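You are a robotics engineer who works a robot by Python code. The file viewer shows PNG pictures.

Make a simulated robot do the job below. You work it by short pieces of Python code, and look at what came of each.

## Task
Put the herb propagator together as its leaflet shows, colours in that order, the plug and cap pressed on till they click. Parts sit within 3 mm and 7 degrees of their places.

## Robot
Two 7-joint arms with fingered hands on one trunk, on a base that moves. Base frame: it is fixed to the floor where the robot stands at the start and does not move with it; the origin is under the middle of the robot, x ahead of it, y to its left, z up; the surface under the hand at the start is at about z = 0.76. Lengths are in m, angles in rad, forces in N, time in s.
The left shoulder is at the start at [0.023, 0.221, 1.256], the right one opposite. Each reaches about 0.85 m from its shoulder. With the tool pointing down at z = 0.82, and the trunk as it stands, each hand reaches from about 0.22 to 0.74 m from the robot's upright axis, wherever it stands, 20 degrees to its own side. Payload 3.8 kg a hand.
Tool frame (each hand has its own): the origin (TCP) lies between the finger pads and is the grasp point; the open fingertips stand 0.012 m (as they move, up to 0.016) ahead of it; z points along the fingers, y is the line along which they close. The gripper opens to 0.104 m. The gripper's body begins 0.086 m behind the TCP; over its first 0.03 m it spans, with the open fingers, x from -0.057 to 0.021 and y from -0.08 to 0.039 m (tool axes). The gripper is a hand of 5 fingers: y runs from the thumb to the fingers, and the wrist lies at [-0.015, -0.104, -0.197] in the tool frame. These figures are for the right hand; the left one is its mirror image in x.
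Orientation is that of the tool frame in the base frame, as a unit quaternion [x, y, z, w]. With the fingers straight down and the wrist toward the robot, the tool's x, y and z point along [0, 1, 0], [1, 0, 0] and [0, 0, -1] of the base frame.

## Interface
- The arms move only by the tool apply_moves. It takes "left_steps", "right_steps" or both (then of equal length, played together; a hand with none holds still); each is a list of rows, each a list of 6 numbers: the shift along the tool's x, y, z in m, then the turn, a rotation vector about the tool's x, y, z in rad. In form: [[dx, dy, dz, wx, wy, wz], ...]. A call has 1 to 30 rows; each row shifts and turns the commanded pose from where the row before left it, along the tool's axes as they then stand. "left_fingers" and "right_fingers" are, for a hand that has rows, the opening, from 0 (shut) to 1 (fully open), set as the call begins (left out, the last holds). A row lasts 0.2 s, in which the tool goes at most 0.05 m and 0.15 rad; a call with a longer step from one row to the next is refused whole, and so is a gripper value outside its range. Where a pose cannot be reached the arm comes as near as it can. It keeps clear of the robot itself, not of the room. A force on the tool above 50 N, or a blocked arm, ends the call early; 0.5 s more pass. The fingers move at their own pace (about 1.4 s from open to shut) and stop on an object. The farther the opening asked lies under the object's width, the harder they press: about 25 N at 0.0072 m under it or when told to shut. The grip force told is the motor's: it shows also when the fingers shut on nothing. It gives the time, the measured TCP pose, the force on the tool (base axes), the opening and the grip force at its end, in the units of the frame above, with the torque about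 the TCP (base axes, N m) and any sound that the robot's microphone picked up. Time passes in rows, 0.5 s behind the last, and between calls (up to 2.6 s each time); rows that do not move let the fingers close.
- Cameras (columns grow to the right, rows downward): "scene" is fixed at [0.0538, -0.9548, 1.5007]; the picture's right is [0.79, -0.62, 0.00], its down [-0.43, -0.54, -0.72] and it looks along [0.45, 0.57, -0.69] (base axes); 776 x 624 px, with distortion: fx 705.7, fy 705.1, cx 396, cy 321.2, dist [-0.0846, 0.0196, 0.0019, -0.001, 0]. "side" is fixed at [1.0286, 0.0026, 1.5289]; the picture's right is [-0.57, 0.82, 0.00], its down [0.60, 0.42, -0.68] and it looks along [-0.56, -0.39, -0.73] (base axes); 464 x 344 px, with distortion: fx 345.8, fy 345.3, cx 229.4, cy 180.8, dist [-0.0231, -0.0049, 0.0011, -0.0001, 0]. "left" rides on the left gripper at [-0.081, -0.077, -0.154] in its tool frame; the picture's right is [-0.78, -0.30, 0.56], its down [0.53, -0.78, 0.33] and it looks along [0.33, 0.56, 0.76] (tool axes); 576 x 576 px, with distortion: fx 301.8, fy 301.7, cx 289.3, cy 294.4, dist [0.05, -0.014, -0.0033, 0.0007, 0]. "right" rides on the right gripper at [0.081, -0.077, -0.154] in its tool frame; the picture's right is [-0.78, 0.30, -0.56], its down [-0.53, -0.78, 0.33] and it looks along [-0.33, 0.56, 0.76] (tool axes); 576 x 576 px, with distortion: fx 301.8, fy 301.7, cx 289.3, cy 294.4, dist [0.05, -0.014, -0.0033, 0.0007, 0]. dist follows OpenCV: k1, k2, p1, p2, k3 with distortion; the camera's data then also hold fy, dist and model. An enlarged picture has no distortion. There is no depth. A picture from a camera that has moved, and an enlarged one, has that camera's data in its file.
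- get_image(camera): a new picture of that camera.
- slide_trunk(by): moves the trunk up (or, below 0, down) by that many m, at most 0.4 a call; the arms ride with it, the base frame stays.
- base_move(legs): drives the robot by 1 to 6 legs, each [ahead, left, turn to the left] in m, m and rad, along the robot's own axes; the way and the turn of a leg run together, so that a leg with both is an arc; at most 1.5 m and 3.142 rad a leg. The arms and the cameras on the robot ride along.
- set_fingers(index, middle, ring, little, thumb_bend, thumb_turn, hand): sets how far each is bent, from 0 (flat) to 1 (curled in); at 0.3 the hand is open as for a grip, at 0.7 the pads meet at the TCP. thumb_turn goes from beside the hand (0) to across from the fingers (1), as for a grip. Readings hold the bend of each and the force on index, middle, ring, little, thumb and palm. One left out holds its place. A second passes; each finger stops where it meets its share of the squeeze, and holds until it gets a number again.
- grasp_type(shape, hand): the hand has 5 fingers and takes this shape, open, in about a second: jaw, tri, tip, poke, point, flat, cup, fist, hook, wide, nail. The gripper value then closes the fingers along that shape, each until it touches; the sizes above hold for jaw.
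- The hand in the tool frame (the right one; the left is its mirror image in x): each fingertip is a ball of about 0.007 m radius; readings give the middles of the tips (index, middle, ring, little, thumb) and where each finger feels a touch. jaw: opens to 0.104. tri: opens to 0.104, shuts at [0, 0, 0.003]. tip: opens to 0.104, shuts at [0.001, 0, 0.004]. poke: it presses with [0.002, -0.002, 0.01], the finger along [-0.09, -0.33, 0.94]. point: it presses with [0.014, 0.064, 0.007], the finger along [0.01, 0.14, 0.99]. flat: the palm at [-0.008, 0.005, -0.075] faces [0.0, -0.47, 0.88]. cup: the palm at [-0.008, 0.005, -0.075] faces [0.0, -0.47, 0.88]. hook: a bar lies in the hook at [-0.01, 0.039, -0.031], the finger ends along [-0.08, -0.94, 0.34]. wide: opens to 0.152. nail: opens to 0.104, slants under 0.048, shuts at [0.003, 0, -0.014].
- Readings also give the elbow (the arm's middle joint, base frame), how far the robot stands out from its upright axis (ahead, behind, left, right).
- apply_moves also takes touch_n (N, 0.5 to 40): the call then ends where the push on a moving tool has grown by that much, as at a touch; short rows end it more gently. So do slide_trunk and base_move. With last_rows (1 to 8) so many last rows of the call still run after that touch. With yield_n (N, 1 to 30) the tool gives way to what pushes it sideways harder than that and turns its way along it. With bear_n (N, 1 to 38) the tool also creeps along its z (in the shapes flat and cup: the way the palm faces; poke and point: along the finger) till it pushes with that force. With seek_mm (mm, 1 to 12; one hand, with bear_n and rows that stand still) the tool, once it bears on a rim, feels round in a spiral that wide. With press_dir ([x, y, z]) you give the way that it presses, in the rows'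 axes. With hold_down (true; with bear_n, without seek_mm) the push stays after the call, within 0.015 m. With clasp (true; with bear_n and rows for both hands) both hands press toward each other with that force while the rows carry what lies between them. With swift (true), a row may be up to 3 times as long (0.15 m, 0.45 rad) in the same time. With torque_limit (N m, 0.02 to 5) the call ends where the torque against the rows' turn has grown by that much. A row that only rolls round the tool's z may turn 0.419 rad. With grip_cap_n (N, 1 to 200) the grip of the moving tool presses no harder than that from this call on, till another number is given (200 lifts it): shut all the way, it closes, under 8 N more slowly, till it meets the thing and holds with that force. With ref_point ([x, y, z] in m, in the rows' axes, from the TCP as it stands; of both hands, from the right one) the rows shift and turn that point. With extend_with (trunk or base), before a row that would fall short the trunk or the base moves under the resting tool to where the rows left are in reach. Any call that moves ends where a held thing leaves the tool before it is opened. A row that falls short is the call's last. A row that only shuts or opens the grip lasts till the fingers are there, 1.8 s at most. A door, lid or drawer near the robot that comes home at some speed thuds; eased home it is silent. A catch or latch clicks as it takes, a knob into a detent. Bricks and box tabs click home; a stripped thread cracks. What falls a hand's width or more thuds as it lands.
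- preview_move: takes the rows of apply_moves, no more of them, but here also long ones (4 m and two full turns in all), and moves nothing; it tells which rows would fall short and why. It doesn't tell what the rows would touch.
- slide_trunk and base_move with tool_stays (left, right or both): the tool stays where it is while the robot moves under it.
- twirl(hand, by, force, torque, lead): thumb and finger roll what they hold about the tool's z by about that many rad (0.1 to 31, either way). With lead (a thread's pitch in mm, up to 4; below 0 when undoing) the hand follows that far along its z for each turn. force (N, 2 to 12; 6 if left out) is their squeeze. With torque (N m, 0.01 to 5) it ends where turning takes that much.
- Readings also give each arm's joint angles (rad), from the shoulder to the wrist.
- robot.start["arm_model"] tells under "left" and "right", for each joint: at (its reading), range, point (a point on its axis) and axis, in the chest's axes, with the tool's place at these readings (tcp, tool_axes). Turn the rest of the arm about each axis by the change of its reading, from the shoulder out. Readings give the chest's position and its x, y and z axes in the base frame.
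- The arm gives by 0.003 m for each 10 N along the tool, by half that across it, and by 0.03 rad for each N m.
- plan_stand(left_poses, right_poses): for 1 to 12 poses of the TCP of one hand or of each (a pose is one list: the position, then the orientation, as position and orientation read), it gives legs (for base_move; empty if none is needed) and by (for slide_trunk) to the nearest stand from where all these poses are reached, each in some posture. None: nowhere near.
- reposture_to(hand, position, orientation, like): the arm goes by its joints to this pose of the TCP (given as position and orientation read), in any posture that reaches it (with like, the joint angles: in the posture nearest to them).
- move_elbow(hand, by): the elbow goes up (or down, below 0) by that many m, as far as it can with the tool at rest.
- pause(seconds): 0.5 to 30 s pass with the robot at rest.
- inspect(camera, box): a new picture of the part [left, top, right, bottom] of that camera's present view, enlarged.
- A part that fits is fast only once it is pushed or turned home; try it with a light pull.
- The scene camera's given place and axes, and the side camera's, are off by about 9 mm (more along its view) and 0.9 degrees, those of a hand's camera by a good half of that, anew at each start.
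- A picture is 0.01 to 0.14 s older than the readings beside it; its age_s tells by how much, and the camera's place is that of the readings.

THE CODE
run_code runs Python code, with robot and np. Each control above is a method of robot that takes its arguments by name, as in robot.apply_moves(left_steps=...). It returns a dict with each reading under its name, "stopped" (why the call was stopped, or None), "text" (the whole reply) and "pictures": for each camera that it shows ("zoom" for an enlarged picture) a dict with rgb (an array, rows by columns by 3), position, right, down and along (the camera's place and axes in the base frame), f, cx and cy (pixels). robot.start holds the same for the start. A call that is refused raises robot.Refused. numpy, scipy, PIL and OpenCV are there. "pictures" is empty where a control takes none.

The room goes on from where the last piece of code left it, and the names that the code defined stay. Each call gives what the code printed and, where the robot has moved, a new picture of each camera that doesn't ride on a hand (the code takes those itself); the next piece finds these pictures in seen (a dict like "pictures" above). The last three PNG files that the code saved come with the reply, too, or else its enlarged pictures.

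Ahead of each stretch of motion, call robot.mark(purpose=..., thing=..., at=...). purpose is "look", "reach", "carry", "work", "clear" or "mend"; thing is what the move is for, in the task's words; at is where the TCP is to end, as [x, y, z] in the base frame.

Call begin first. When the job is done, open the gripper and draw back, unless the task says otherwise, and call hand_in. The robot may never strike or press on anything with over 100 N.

Request:
begin()

```text
The code runs in /workdir/runs/start0.
t: 0.0
left_position: [0.5022, -0.0209, 1.0011]
left_orientation: [0.707, 0.707, 0.001, 0.0]
left_contact_force: [1.0, -0.4, -1.0]
left_moment: [0.0, -0.03, -0.01]
left_opening: 0.104
left_grip_force: 0.0
left_shape: jaw
left_bend: [0.3, 0.3, 0.3, 0.3, 0.3, 0.97]
left_finger forces: [0.1, 0.0, 0.0, 0.0, 0.0, 0.0]
left_fingertips: [[-0.0062, 0.058, 0.0034], [0.0106, 0.059, 0.0035], [0.0281, 0.0596, -0.0002], [0.0429, 0.0567, -0.0198], [0.0003, -0.0587, 0.0022]]
left_joint angles: [0.812, 0.164, -0.871, 1.763, 0.201, -1.712, 0.894]
left_elbow: [0.2378, 0.2477, 1.058]
right_position: [0.3003, -0.4666, 1.0237]
right_orientation: [0.707, 0.708, 0.0, 0.001]
right_contact_force: [0.4, -0.3, 0.0]
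right_moment: [-0.01, 0.01, 0.02]
right_opening: 0.1039
right_grip_force: 0.0
right_shape: jaw
right_bend: [0.3, 0.3, 0.3, 0.3, 0.3, 0.97]
right_finger forces: [0.0, 0.0, 0.0, 0.1, 0.0, 0.1]
right_fingertips: [[0.0062, 0.0573, 0.003], [-0.0106, 0.0595, 0.0039], [-0.0276, 0.0588, -0.0002], [-0.0429, 0.0572, -0.0195], [-0.0004, -0.0588, 0.002]]
right_joint angles: [0.136, 2.56, -0.965, 2.279, 1.058, 0.194, 1.026]
right_elbow: [0.0177, -0.403, 1.4863]
trunk travel left (down, up): [-0.328, 0.128]
robot x, y, heading: [-0.0005, 0.0006, 0.0]
stands out: [0.577, 0.316, 0.312, 0.532]
chest position: [-0.0171, 0.0006, 1.2572]
chest axes: [[0.999, 0.0, -0.0451], [0.0, 1.0, 0.0001], [0.0451, -0.0001, 0.999]]
at 0 s; pictures: scene, side
```

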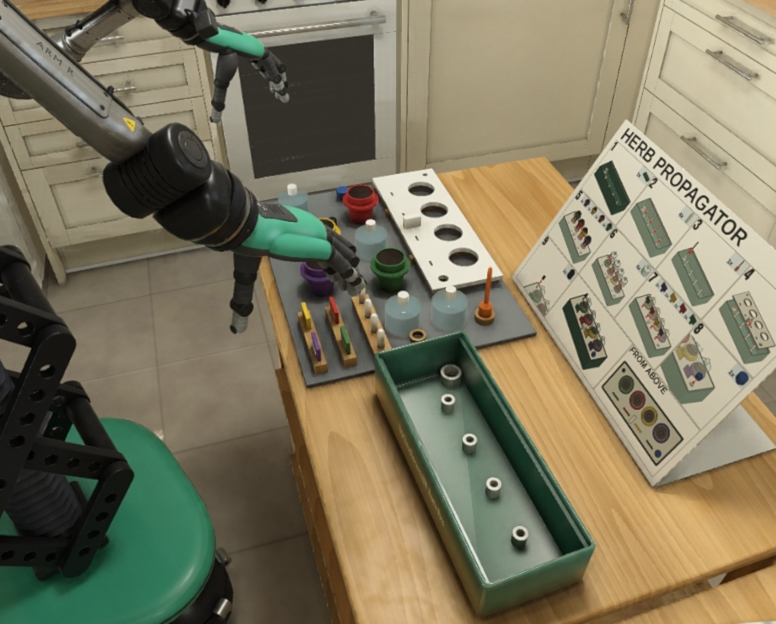

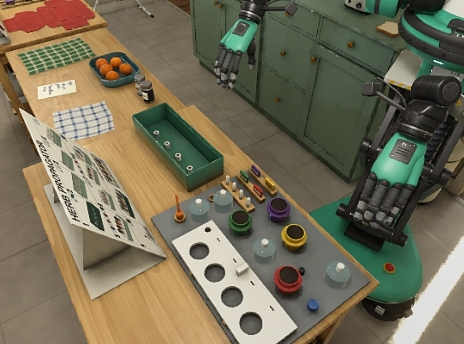

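```python
from PIL import Image
import cv2, os
print(robot.start.keys())
def save(p,name,scale=1):
    im=Image.fromarray(np.asarray(p['rgb']).astype(np.uint8))
    if scale!=1: im=im.resize((int(im.width*scale),int(im.height*scale)),Image.LANCZOS)
    im.save(name); return im
r=robot.inspect(camera='scene',box=[500,110,776,490]); z=r['pictures']['zoom']; print(z['rgb'].shape, {k:v for k,v in z.items() if k!='rgb'}); save(z,'a.png')
r=robot.inspect(camera='scene',box=[260,160,540,400]); z=r['pictures']['zoom']; print(z['rgb'].shape); save(z,'b.png')
r=robot.inspect(camera='side',box=[140,150,390,344]); z=r['pictures']['zoom']; print(z['rgb'].shape); save(z,'c.png')
print(os.getcwd())
```

```text
dict_keys(['stopped', 'text', 't', 'left_position', 'left_orientation', 'left_contact_force', 'left_moment', 'left_opening', 'left_grip_force', 'left_shape', 'left_bend', 'left_finger forces', 'left_fingertips', 'left_joint angles', 'left_elbow', 'right_position', 'right_orientation', 'right_contact_force', 'right_moment', 'right_opening', 'right_grip_force', 'right_shape', 'right_bend', 'right_finger forces', 'right_fingertips', 'right_joint angles', 'right_elbow', 'trunk travel left (down, up)', 'robot x, y, heading', 'stands out', 'chest position', 'chest axes', 'pictures', 'arm_model'])
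(628, 776, 3) {'position': array([ 0.0538, -0.9548,  1.5007]), 'right': array([ 0.7869, -0.617 ,  0.    ]), 'down': array([-0.4253, -0.5424, -0.7245]), 'along': array([ 0.4471,  0.5702, -0.6892]), 'f': 1129.4, 'cx': 109.1, 'cy': 350.8, 'age_s': 0.062}
(628, 776, 3)
(348, 464, 3)
/workdir/runs/start0
at 0 s; pictures: a.png, b.png, c.png
```

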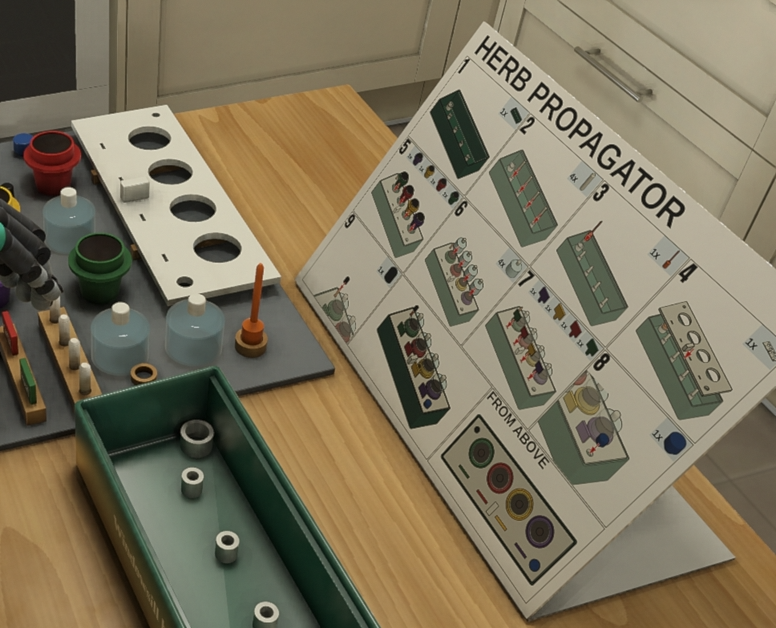

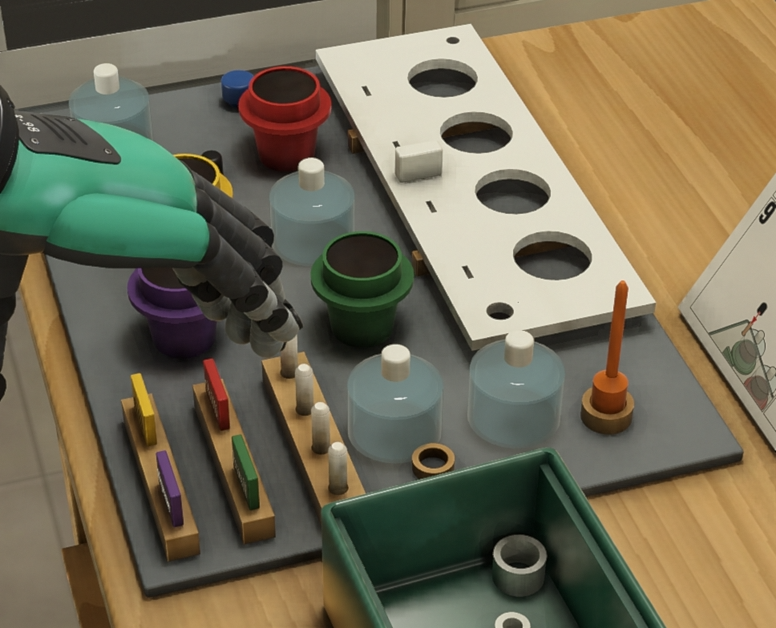

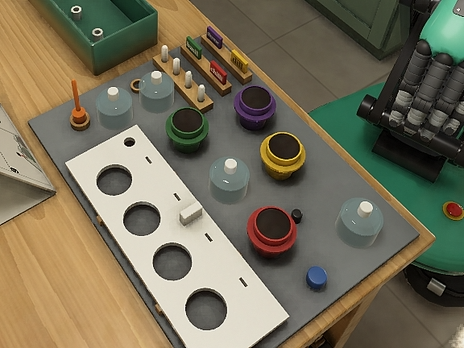

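```python
def zoom(cam,box,name=None,scale=1):
    r=robot.inspect(camera=cam,box=[int(b) for b in box]); z=r['pictures']['zoom']
    if name: save(z,name,scale)
    return z
z1=zoom('scene',[560,140,700,270],'a.png',1.5)
z2=zoom('scene',[650,210,776,390],'b.png',1.5)
z3=zoom('scene',[510,225,650,380],'c.png',1.5)
```

```text
at 0 s; pictures: a.png, b.png, c.png
```

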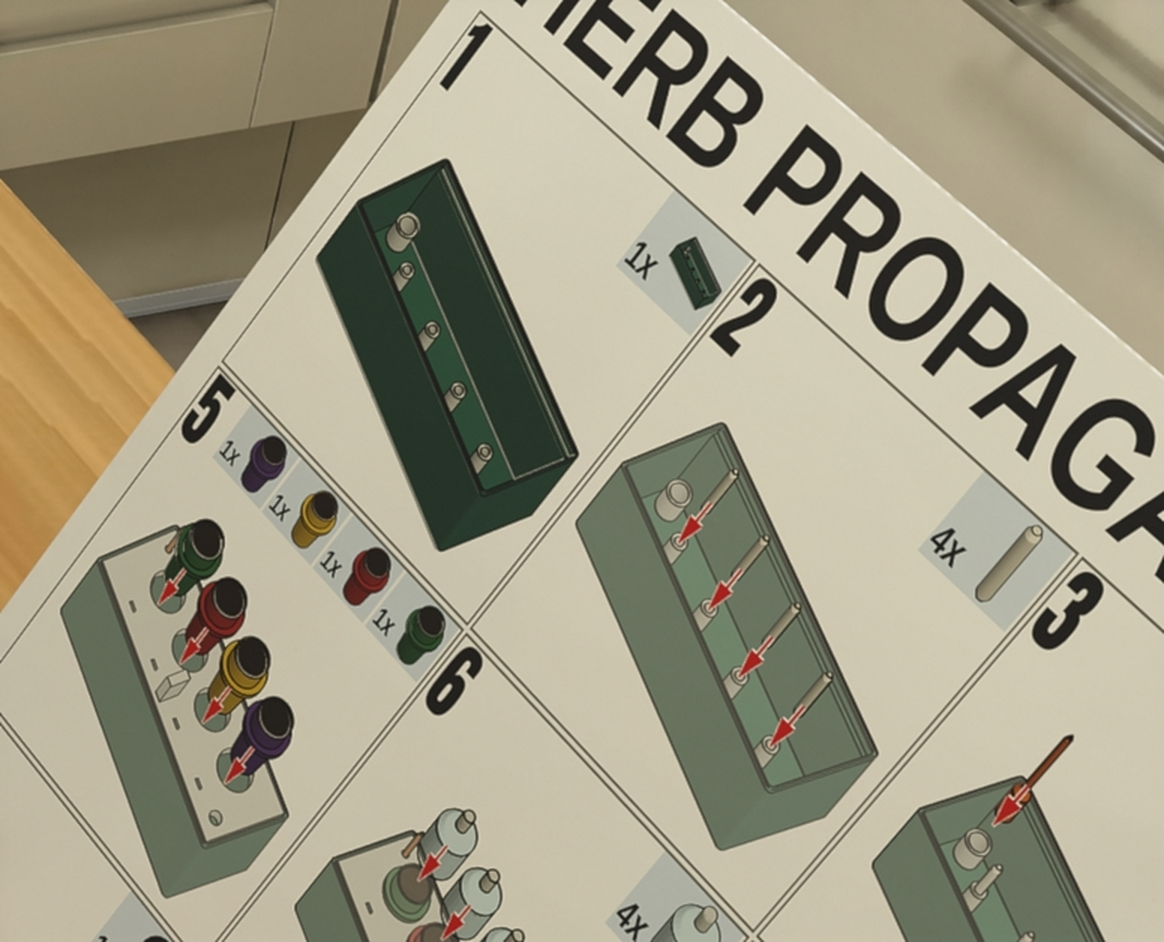

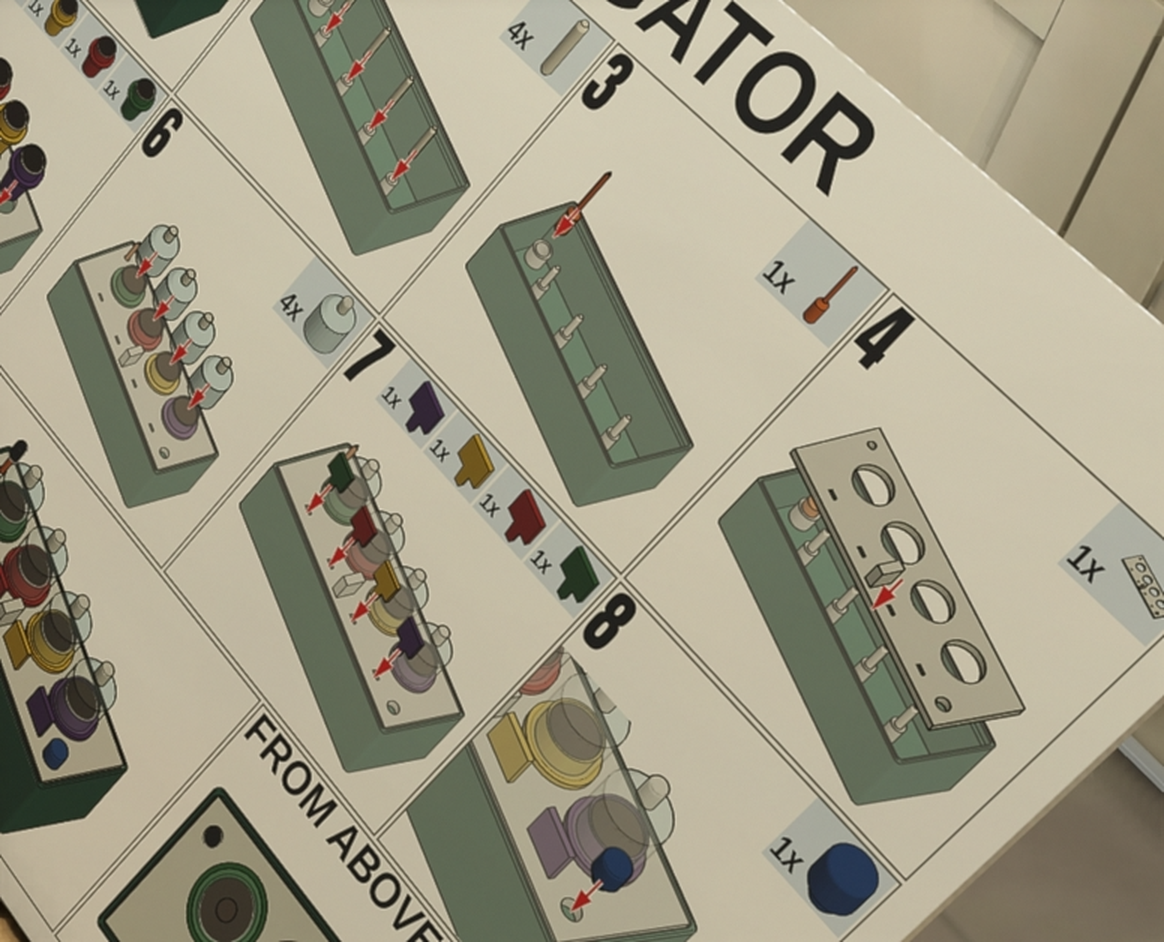

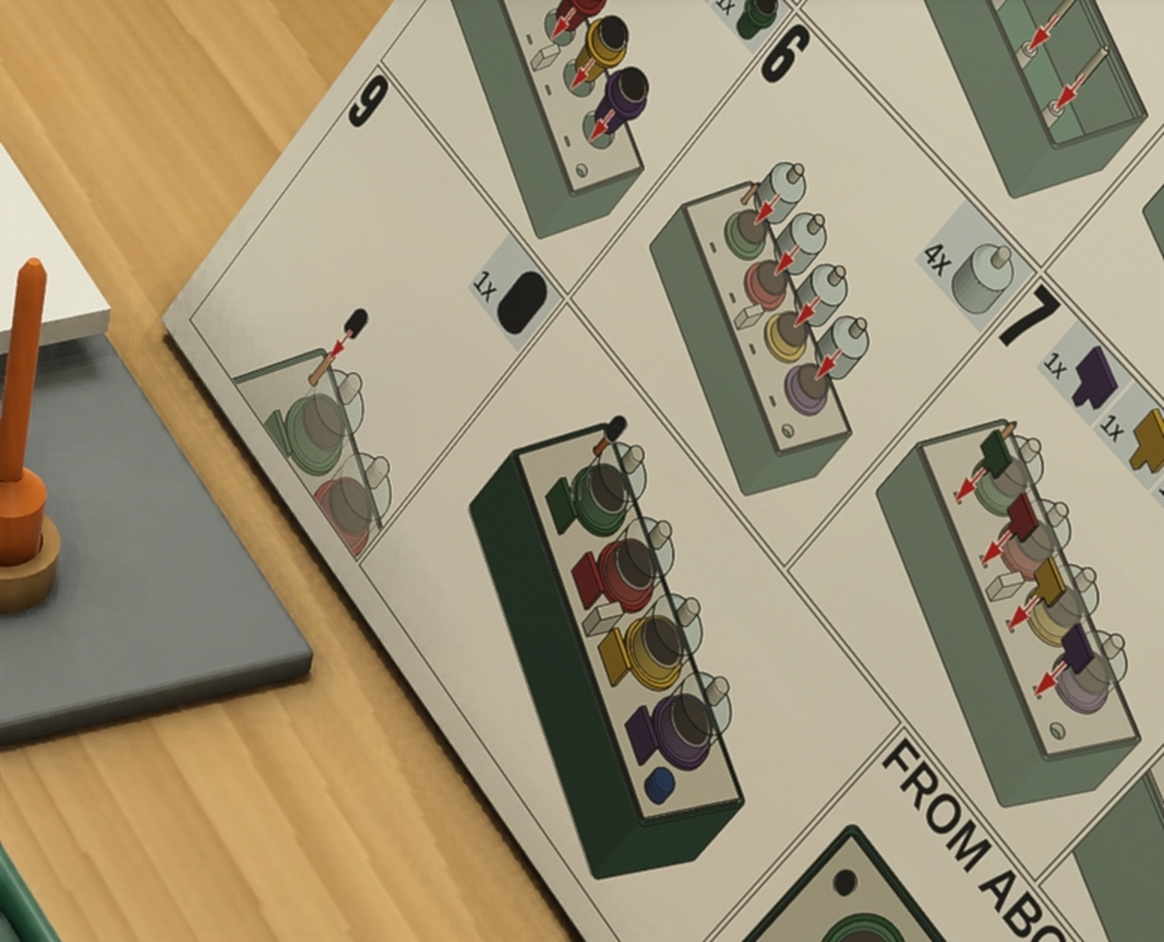

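```python
z1=zoom('scene',[590,345,720,480],'a.png',1.5)
pl=robot.get_image(camera='left')['pictures']['left']; save(pl,'b.png',1.5)
pr=robot.get_image(camera='right')['pictures']['right']; save(pr,'c.png',1.5)
for p in (pl,pr): print({k:v for k,v in p.items() if k!='rgb'})
for k,p in robot.start['pictures'].items(): print(k,{k:v for k,v in p.items() if k!='rgb'})
print(robot.start['arm_model'])
```

```text
{'position': array([ 0.4248, -0.1028,  1.1554]), 'right': array([-0.2968, -0.7763, -0.556 ]), 'down': array([-0.777 ,  0.5349, -0.3318]), 'along': array([ 0.555 ,  0.3337, -0.762 ]), 'f': 301.8, 'cx': 289.3, 'cy': 294.4, 'fy': 301.7, 'dist': array([ 0.05  , -0.014 , -0.0033,  0.0007,  0.    ]), 'model': 'radial', 'age_s': 0.041}
{'position': array([ 0.2245, -0.3858,  1.1789]), 'right': array([ 0.296 , -0.7763,  0.5565]), 'down': array([-0.7768, -0.5347, -0.3327]), 'along': array([ 0.5558, -0.3338, -0.7614]), 'f': 301.8, 'cx': 289.3, 'cy': 294.4, 'fy': 301.7, 'dist': array([ 0.05  , -0.014 , -0.0033,  0.0007,  0.    ]), 'model': 'radial', 'age_s': 0.043}
scene {'position': array([ 0.0538, -0.9548,  1.5007]), 'right': array([ 0.7869, -0.617 ,  0.    ]), 'down': array([-0.4253, -0.5424, -0.7245]), 'along': array([ 0.4471,  0.5702, -0.6892]), 'f': 705.7, 'cx': 396.0, 'cy': 321.2, 'fy': 705.1, 'dist': array([-0.0846,  0.0196,  0.0019, -0.001 ,  0.    ]), 'model': 'radial', 'age_s': 0.062}
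right {'position': array([ 0.2245, -0.3858,  1.1789]), 'right': array([ 0.296 , -0.7763,  0.5565]), 'down': array([-0.7768, -0.5347, -0.3327]), 'along': array([ 0.5558, -0.3338, -0.7614]), 'f': 301.8, 'cx': 289.3, 'cy': 294.4, 'fy': 301.7, 'dist': array([ 0.05  , -0.014 , -0.0033,  0.0007,  0.    ]), 'model': 'radial', 'age_s': 0.043}
left {'position': array([ 0.4248, -0.1028,  1.1554]), 'right': array([-0.2968, -0.7763, -0.556 ]), 'down': array([-0.777 ,  0.5349, -0.3318]), 'along': array([ 0.555 ,  0.3337, -0.762 ]), 'f': 301.8, 'cx': 289.3, 'cy': 294.4, 'fy': 301.7, 'dist': array([ 0.05  , -0.014 , -0.0033,  0.0007,  0.    ]), 'model': 'radial', 'age_s': 0.041}
side {'position': array([1.0286, 0.0026, 1.5289]), 'right': array([-0.5682,  0.8229,  0.    ]), 'down': array([ 0.6027,  0.4162, -0.6808]), 'along': array([-0.5602, -0.3869, -0.7325]), 'f': 345.8, 'cx': 229.4, 'cy': 180.8, 'fy': 345.3, 'dist': array([-0.0231, -0.0049,  0.0011, -0.0001,  0.    ]), 'model': 'radial', 'age_s': 0.046}
{'left': {'at': [0.81088, 0.16458, -0.87005, 1.76226, 0.19984, -1.71164, 0.89343], 'range': [[-1.15192, 2.96706], [-0.40143, 2.56563], [-2.56563, 2.56563], [0.03491, 2.51327], [-2.86234, 2.86234], [-2.00713, 2.00713], [-3.00197, 3.00197]], 'point': [[0.0398, 0.1522, 0.0002], [0.0398, 0.2212, 0.0002], [0.1025, 0.2356, -0.0593], [0.2645, 0.2467, -0.1869], [0.3291, 0.1663, -0.1517], [0.4158, -0.0058, -0.0393], [0.4509, -0.0058, -0.0817]], 'axis': [[0.0, -1.0, 0.0001], [0.6888, 0.0001, 0.725], [-0.7152, -0.1637, 0.6795], [-0.4499, -0.6361, -0.6268], [-0.389, 0.7714, -0.5036], [-0.6006, -0.6269, -0.4963], [-0.637, 0.0, 0.7709]], 'slides': [False, False, False, False, False, False, False], 'tcp': [0.529, -0.0208, -0.2317], 'tool_axes': [[-0.0001, 1.0, -0.0001], [0.999, 0.0001, 0.0448], [0.0448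, -0.0001, -0.999]]}, 'right': {'at': [0.13544, 2.56005, -0.96517, 2.27888, 1.05697, 0.19391, 1.02538], 'range': [[-1.15192, 2.96706], [-0.40143, 2.56563], [-2.56563, 2.56563], [0.03491, 2.51327], [-2.86234, 2.86234], [-2.00713, 2.00713], [-3.00197, 3.00197]], 'point': [[0.0398, -0.1519, 0.0003], [0.0398, -0.221, 0.0003], [0.0299, -0.2691, 0.0728], [0.0253, -0.4017, 0.2311], [0.0923, -0.4445, 0.1565], [0.2146, -0.4813, -0.0263], [0.2497, -0.4813, -0.0687]], 'axis': [[0.0, -1.0, 0.0001], [-0.9908, 0.0, -0.1352], [-0.1129, -0.5493, 0.828], [0.7724, 0.4757, 0.4209], [0.5483, -0.1647, -0.8199], [0.6589, -0.5187, 0.5448], [0.6372, 0.0, -0.7707]], 'slides': [False, False, False, False, False, False, False], 'tcp': [0.3278, -0.4663, -0.2187], 'tool_axes': [[0.0, 1.0, -0.0001], [0.999, 0.0, 0.0451], [0.0451, -0.0001, -0.999]]}}
at 0 s; pictures: a.png, b.png, c.png
```

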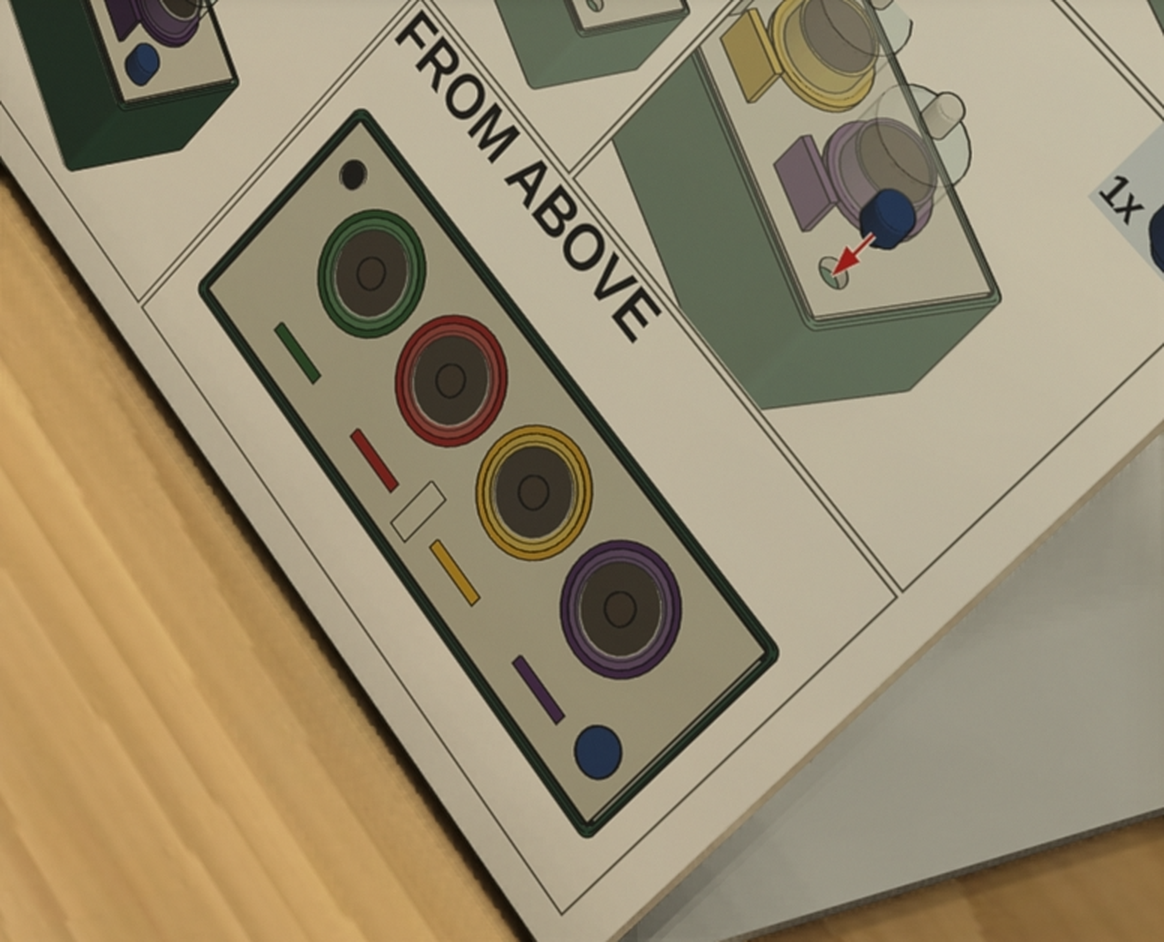

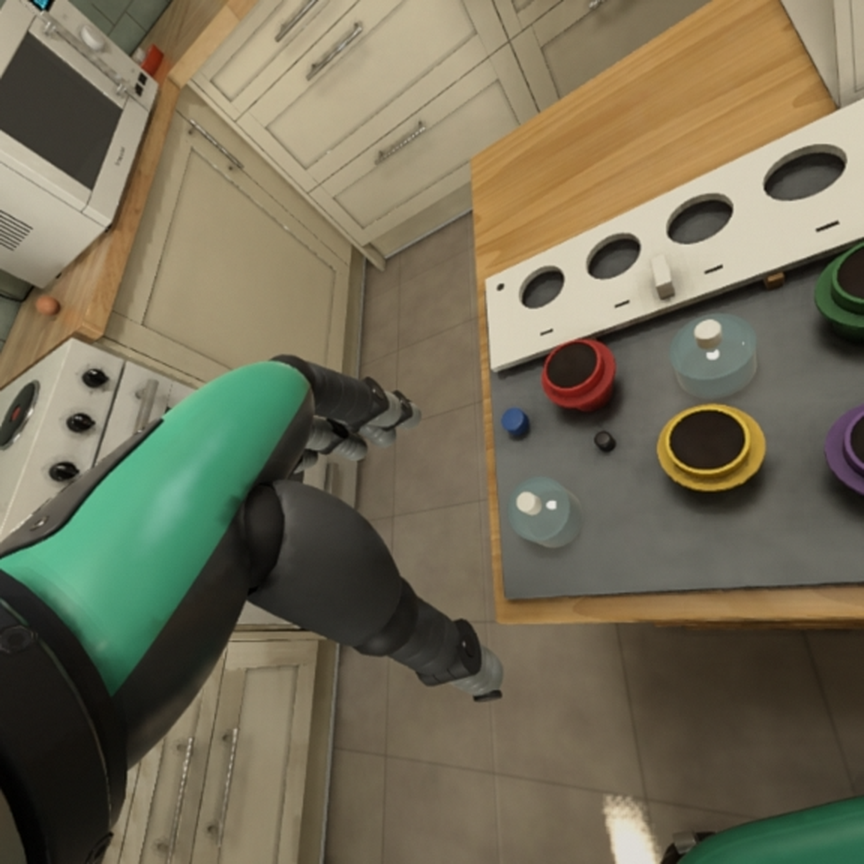

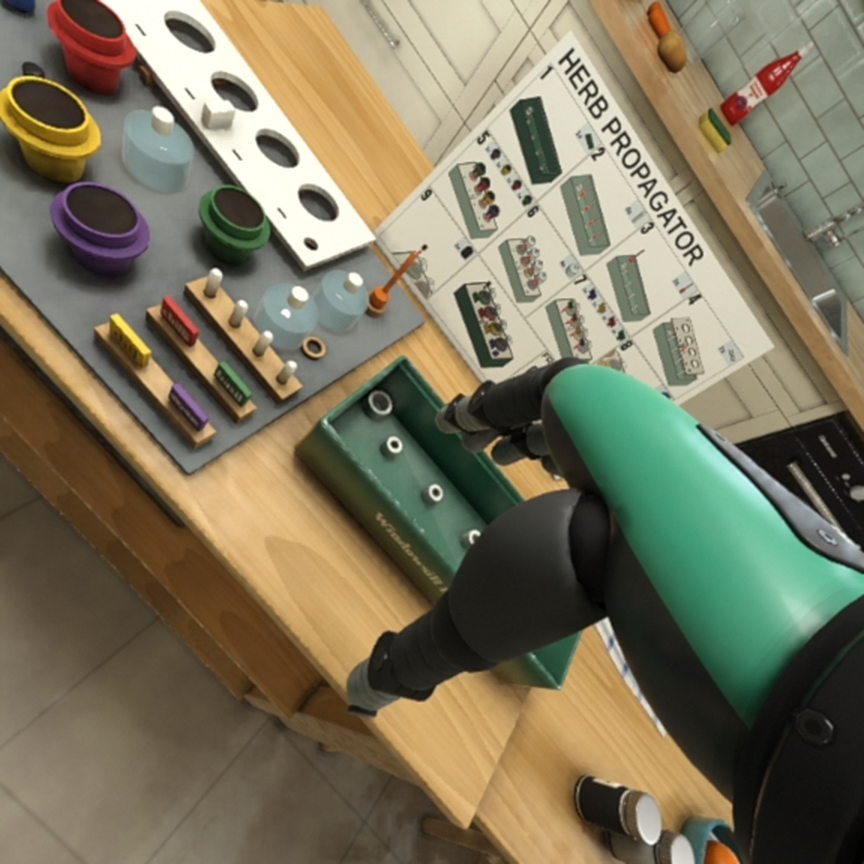

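```python
from scipy.spatial.transform import Rotation as Rot
from scipy.optimize import least_squares
from PIL import ImageDraw
np.set_printoptions(precision=4,suppress=True,linewidth=160)
Z={}
def zz(key,cam,box,name=None,scale=1):
    z=zoom(cam,box,name,scale); z['cam']=cam; Z[key]=z; print(key,z['rgb'].shape,z['f'],z['cx'],z['cy']); return z
zz('s_wick','scene',[290,280,420,384],'a.png',1.5)
zz('s_float','scene',[390,255,520,359],'b.png',1.5)
zz('s_far','scene',[320,160,450,264],'c.png',1.5)
```

```text
s_wick (628, 776, 3) 4204.5 632.8 249.8
s_float (628, 776, 3) 4193.4 35.7 399.3
s_far (628, 776, 3) 4185.1 453.2 965.8
at 0 s; pictures: a.png, b.png, c.png
```

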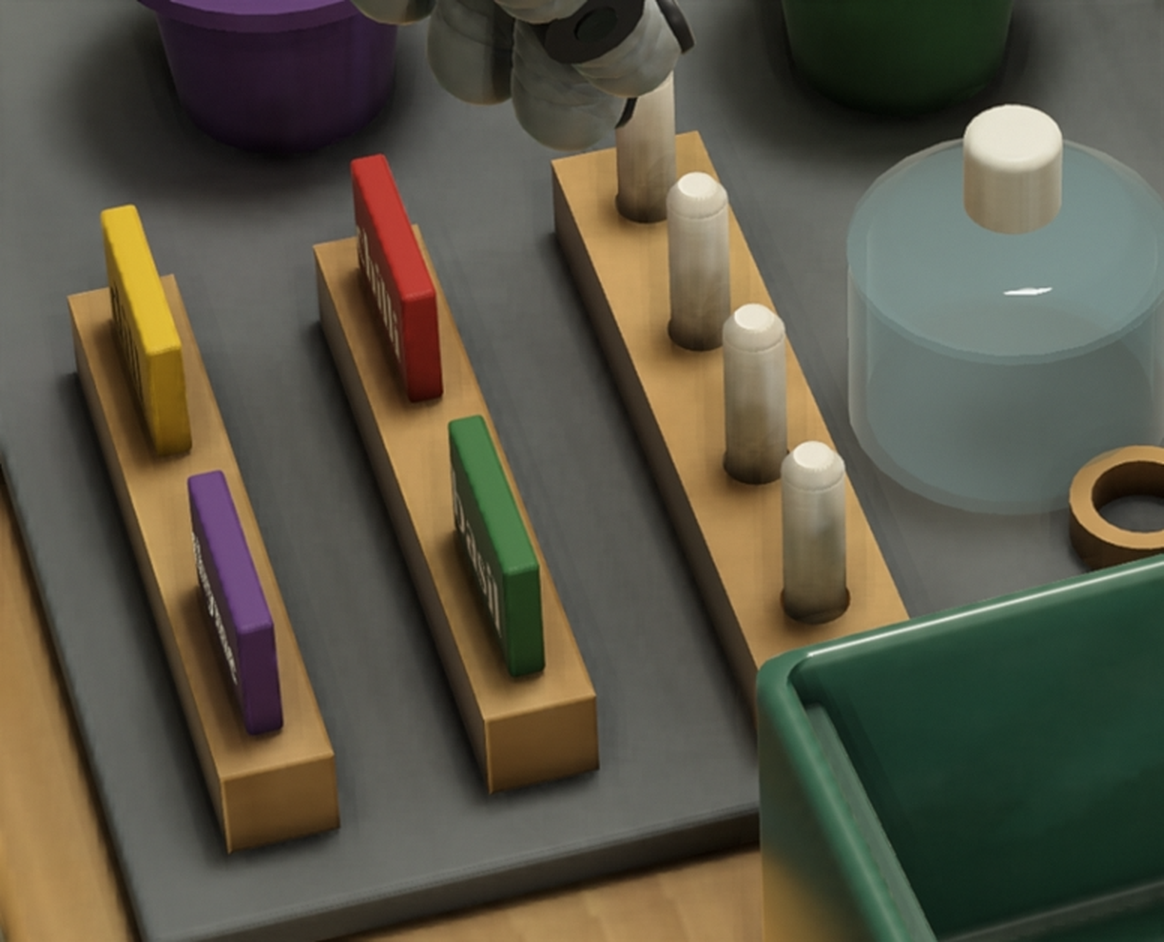

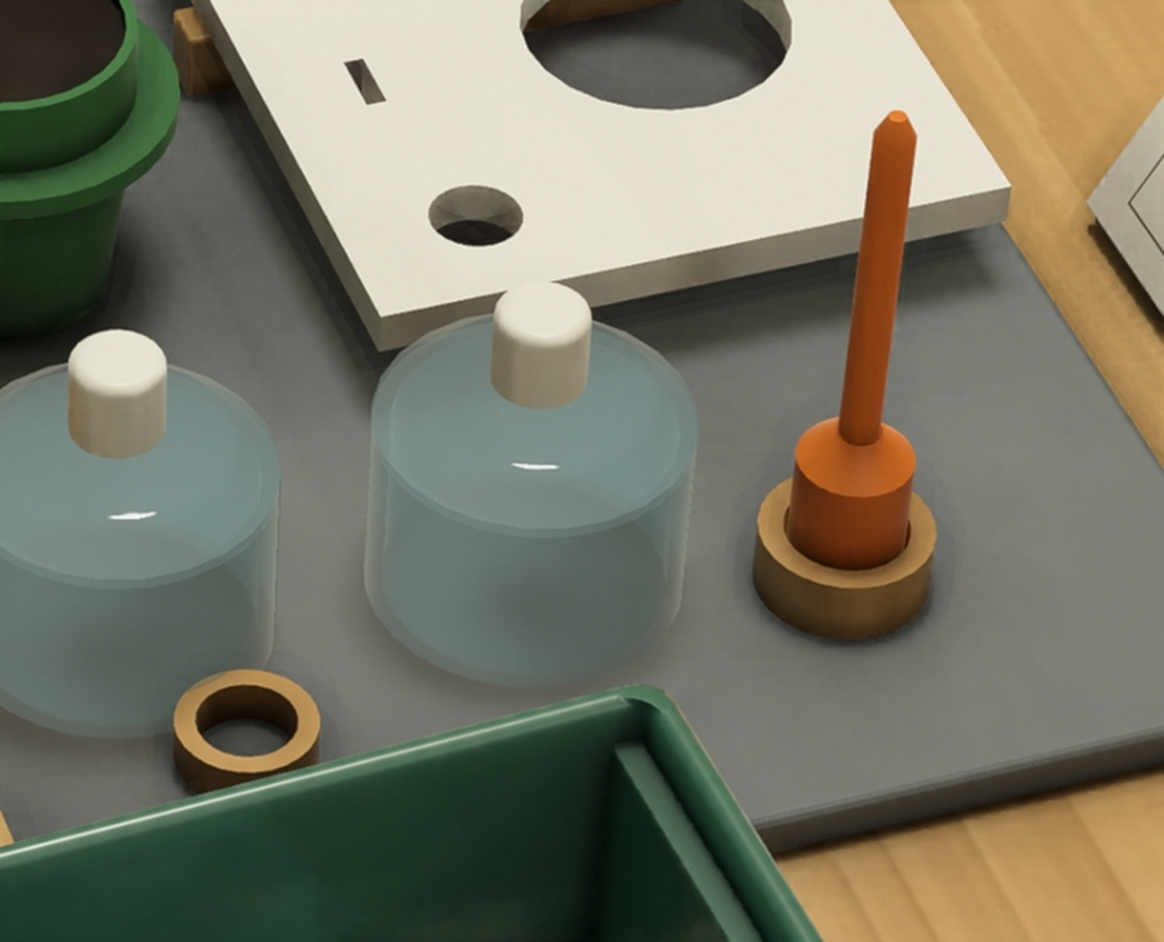

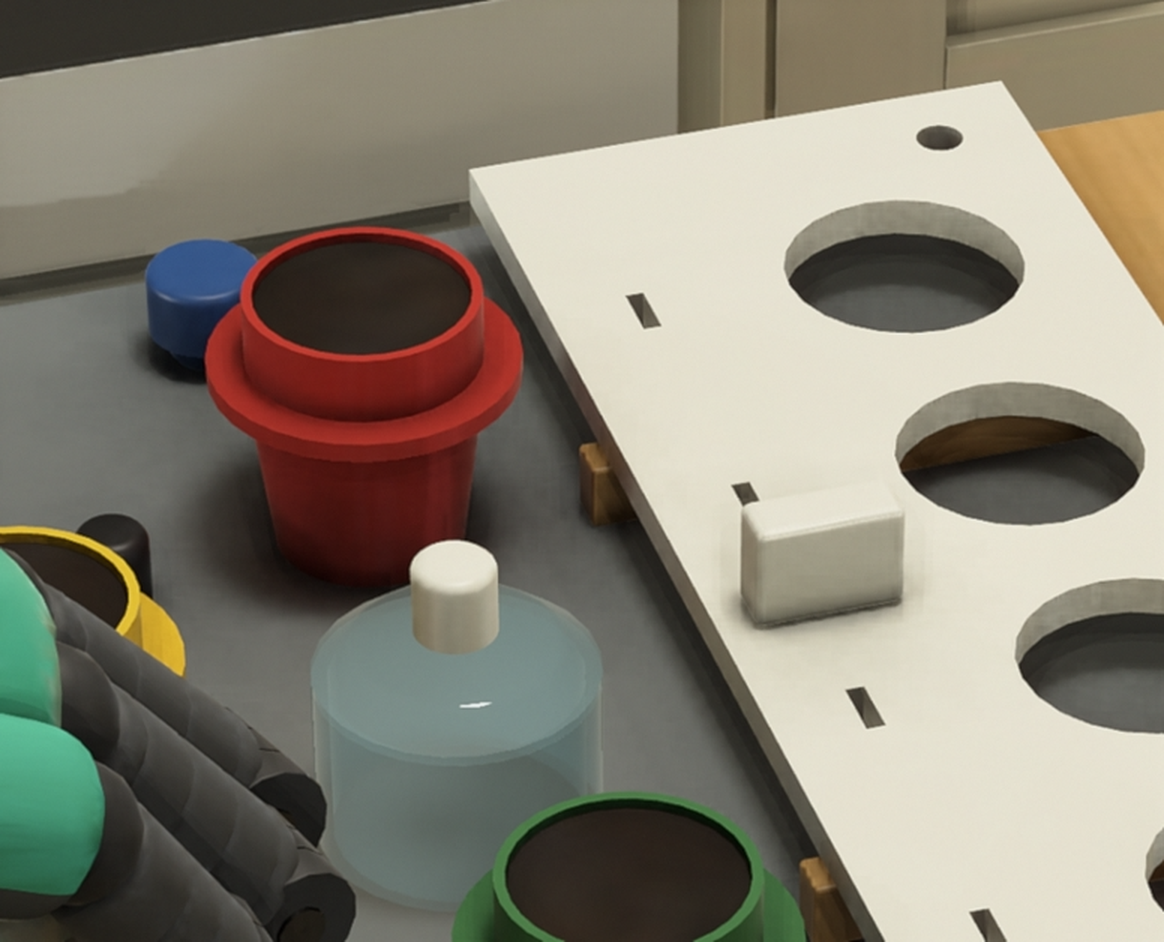

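```python
zz('s_tank1','scene',[365,325,495,429],'a.png',1.5)
zz('s_tank2','scene',[410,410,540,514],'b.png',1.5)
zz('s_tank3','scene',[465,510,605,623],'c.png',1.5)
```

```text
s_tank1 (628, 776, 3) 4201.7 184.4 -19.3
s_tank2 (628, 776, 3) 4168.7 -83.0 -523.1
s_tank3 (628, 776, 3) 3749.8 -364.5 -1009.6
at 0 s; pictures: a.png, b.png, c.png
```

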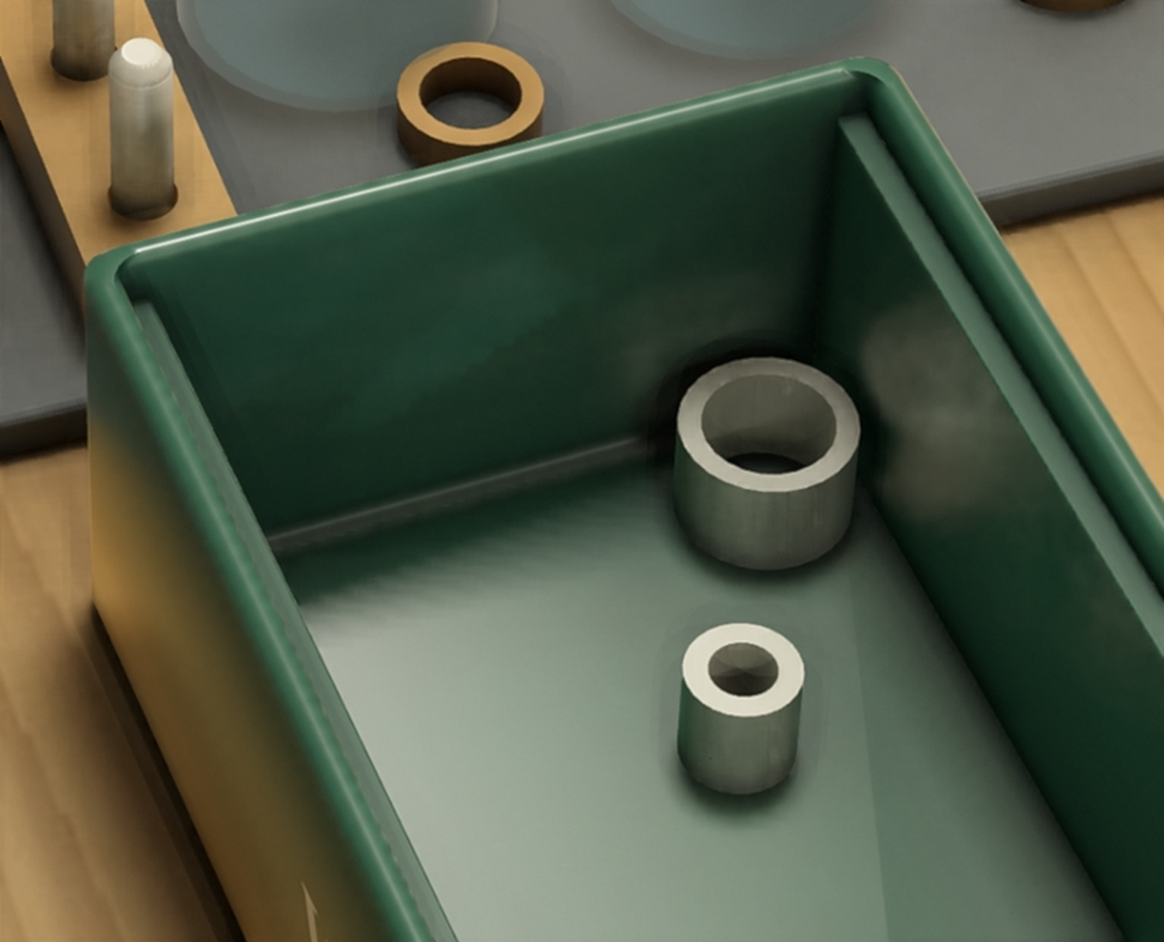

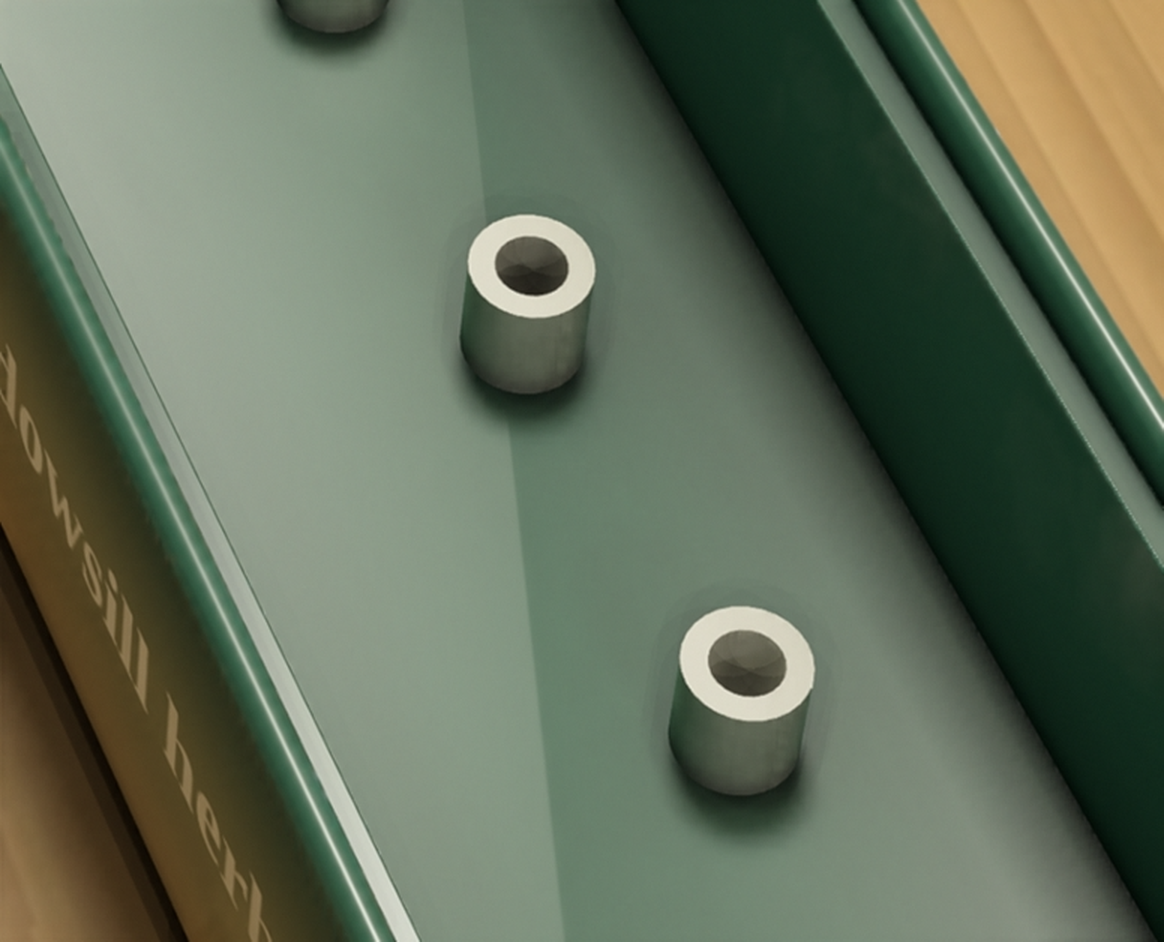

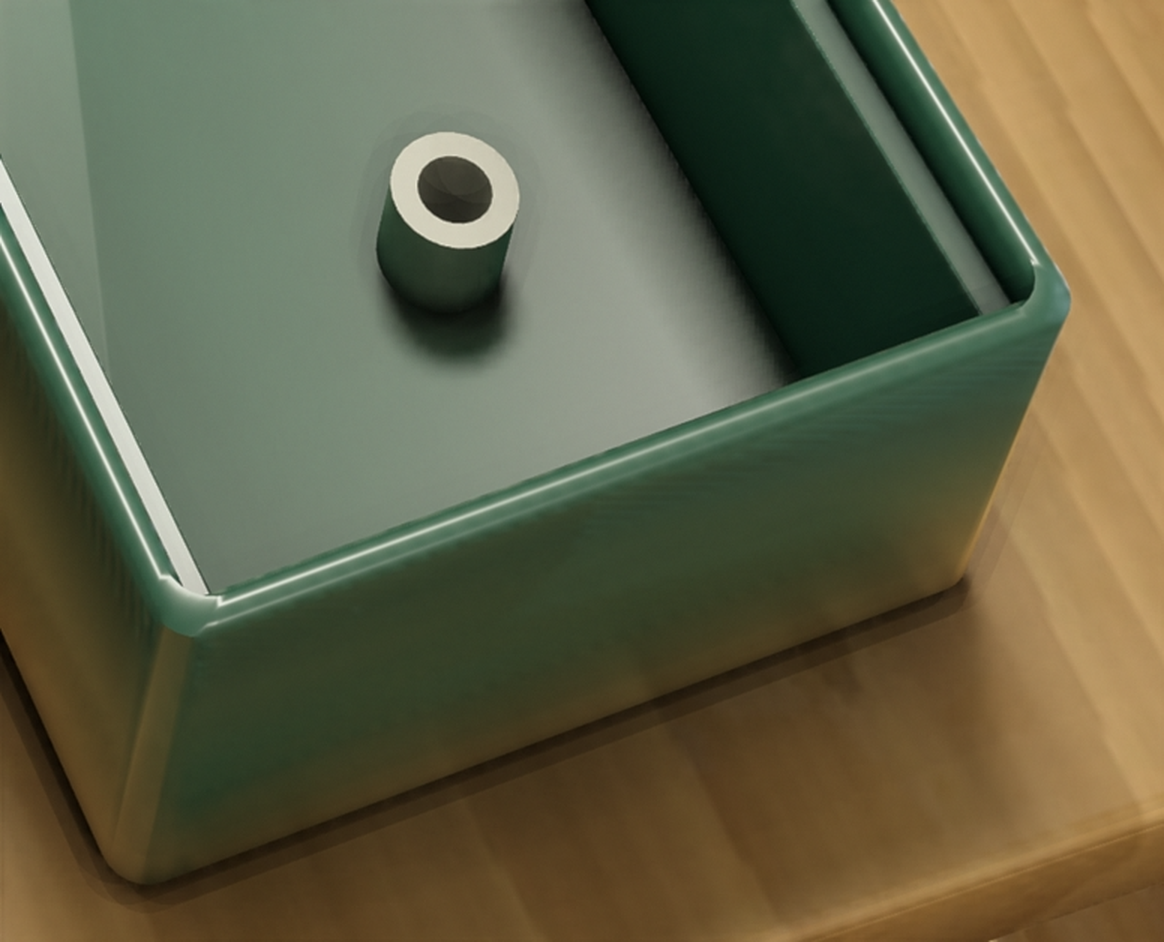

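```python
zz('r_wick','right',[55,165,215,325],'a.png',2)
zz('r_float','right',[165,130,305,270],'b.png',2)
zz('r_tank','right',[185,225,345,385],'c.png',2)
```

```text
r_wick (576, 576, 3) 1099.3 839.0 464.3
r_float (576, 576, 3) 1250.2 510.8 672.1
r_tank (576, 576, 3) 1089.5 374.9 249.2
at 0 s; pictures: a.png, b.png, c.png
```

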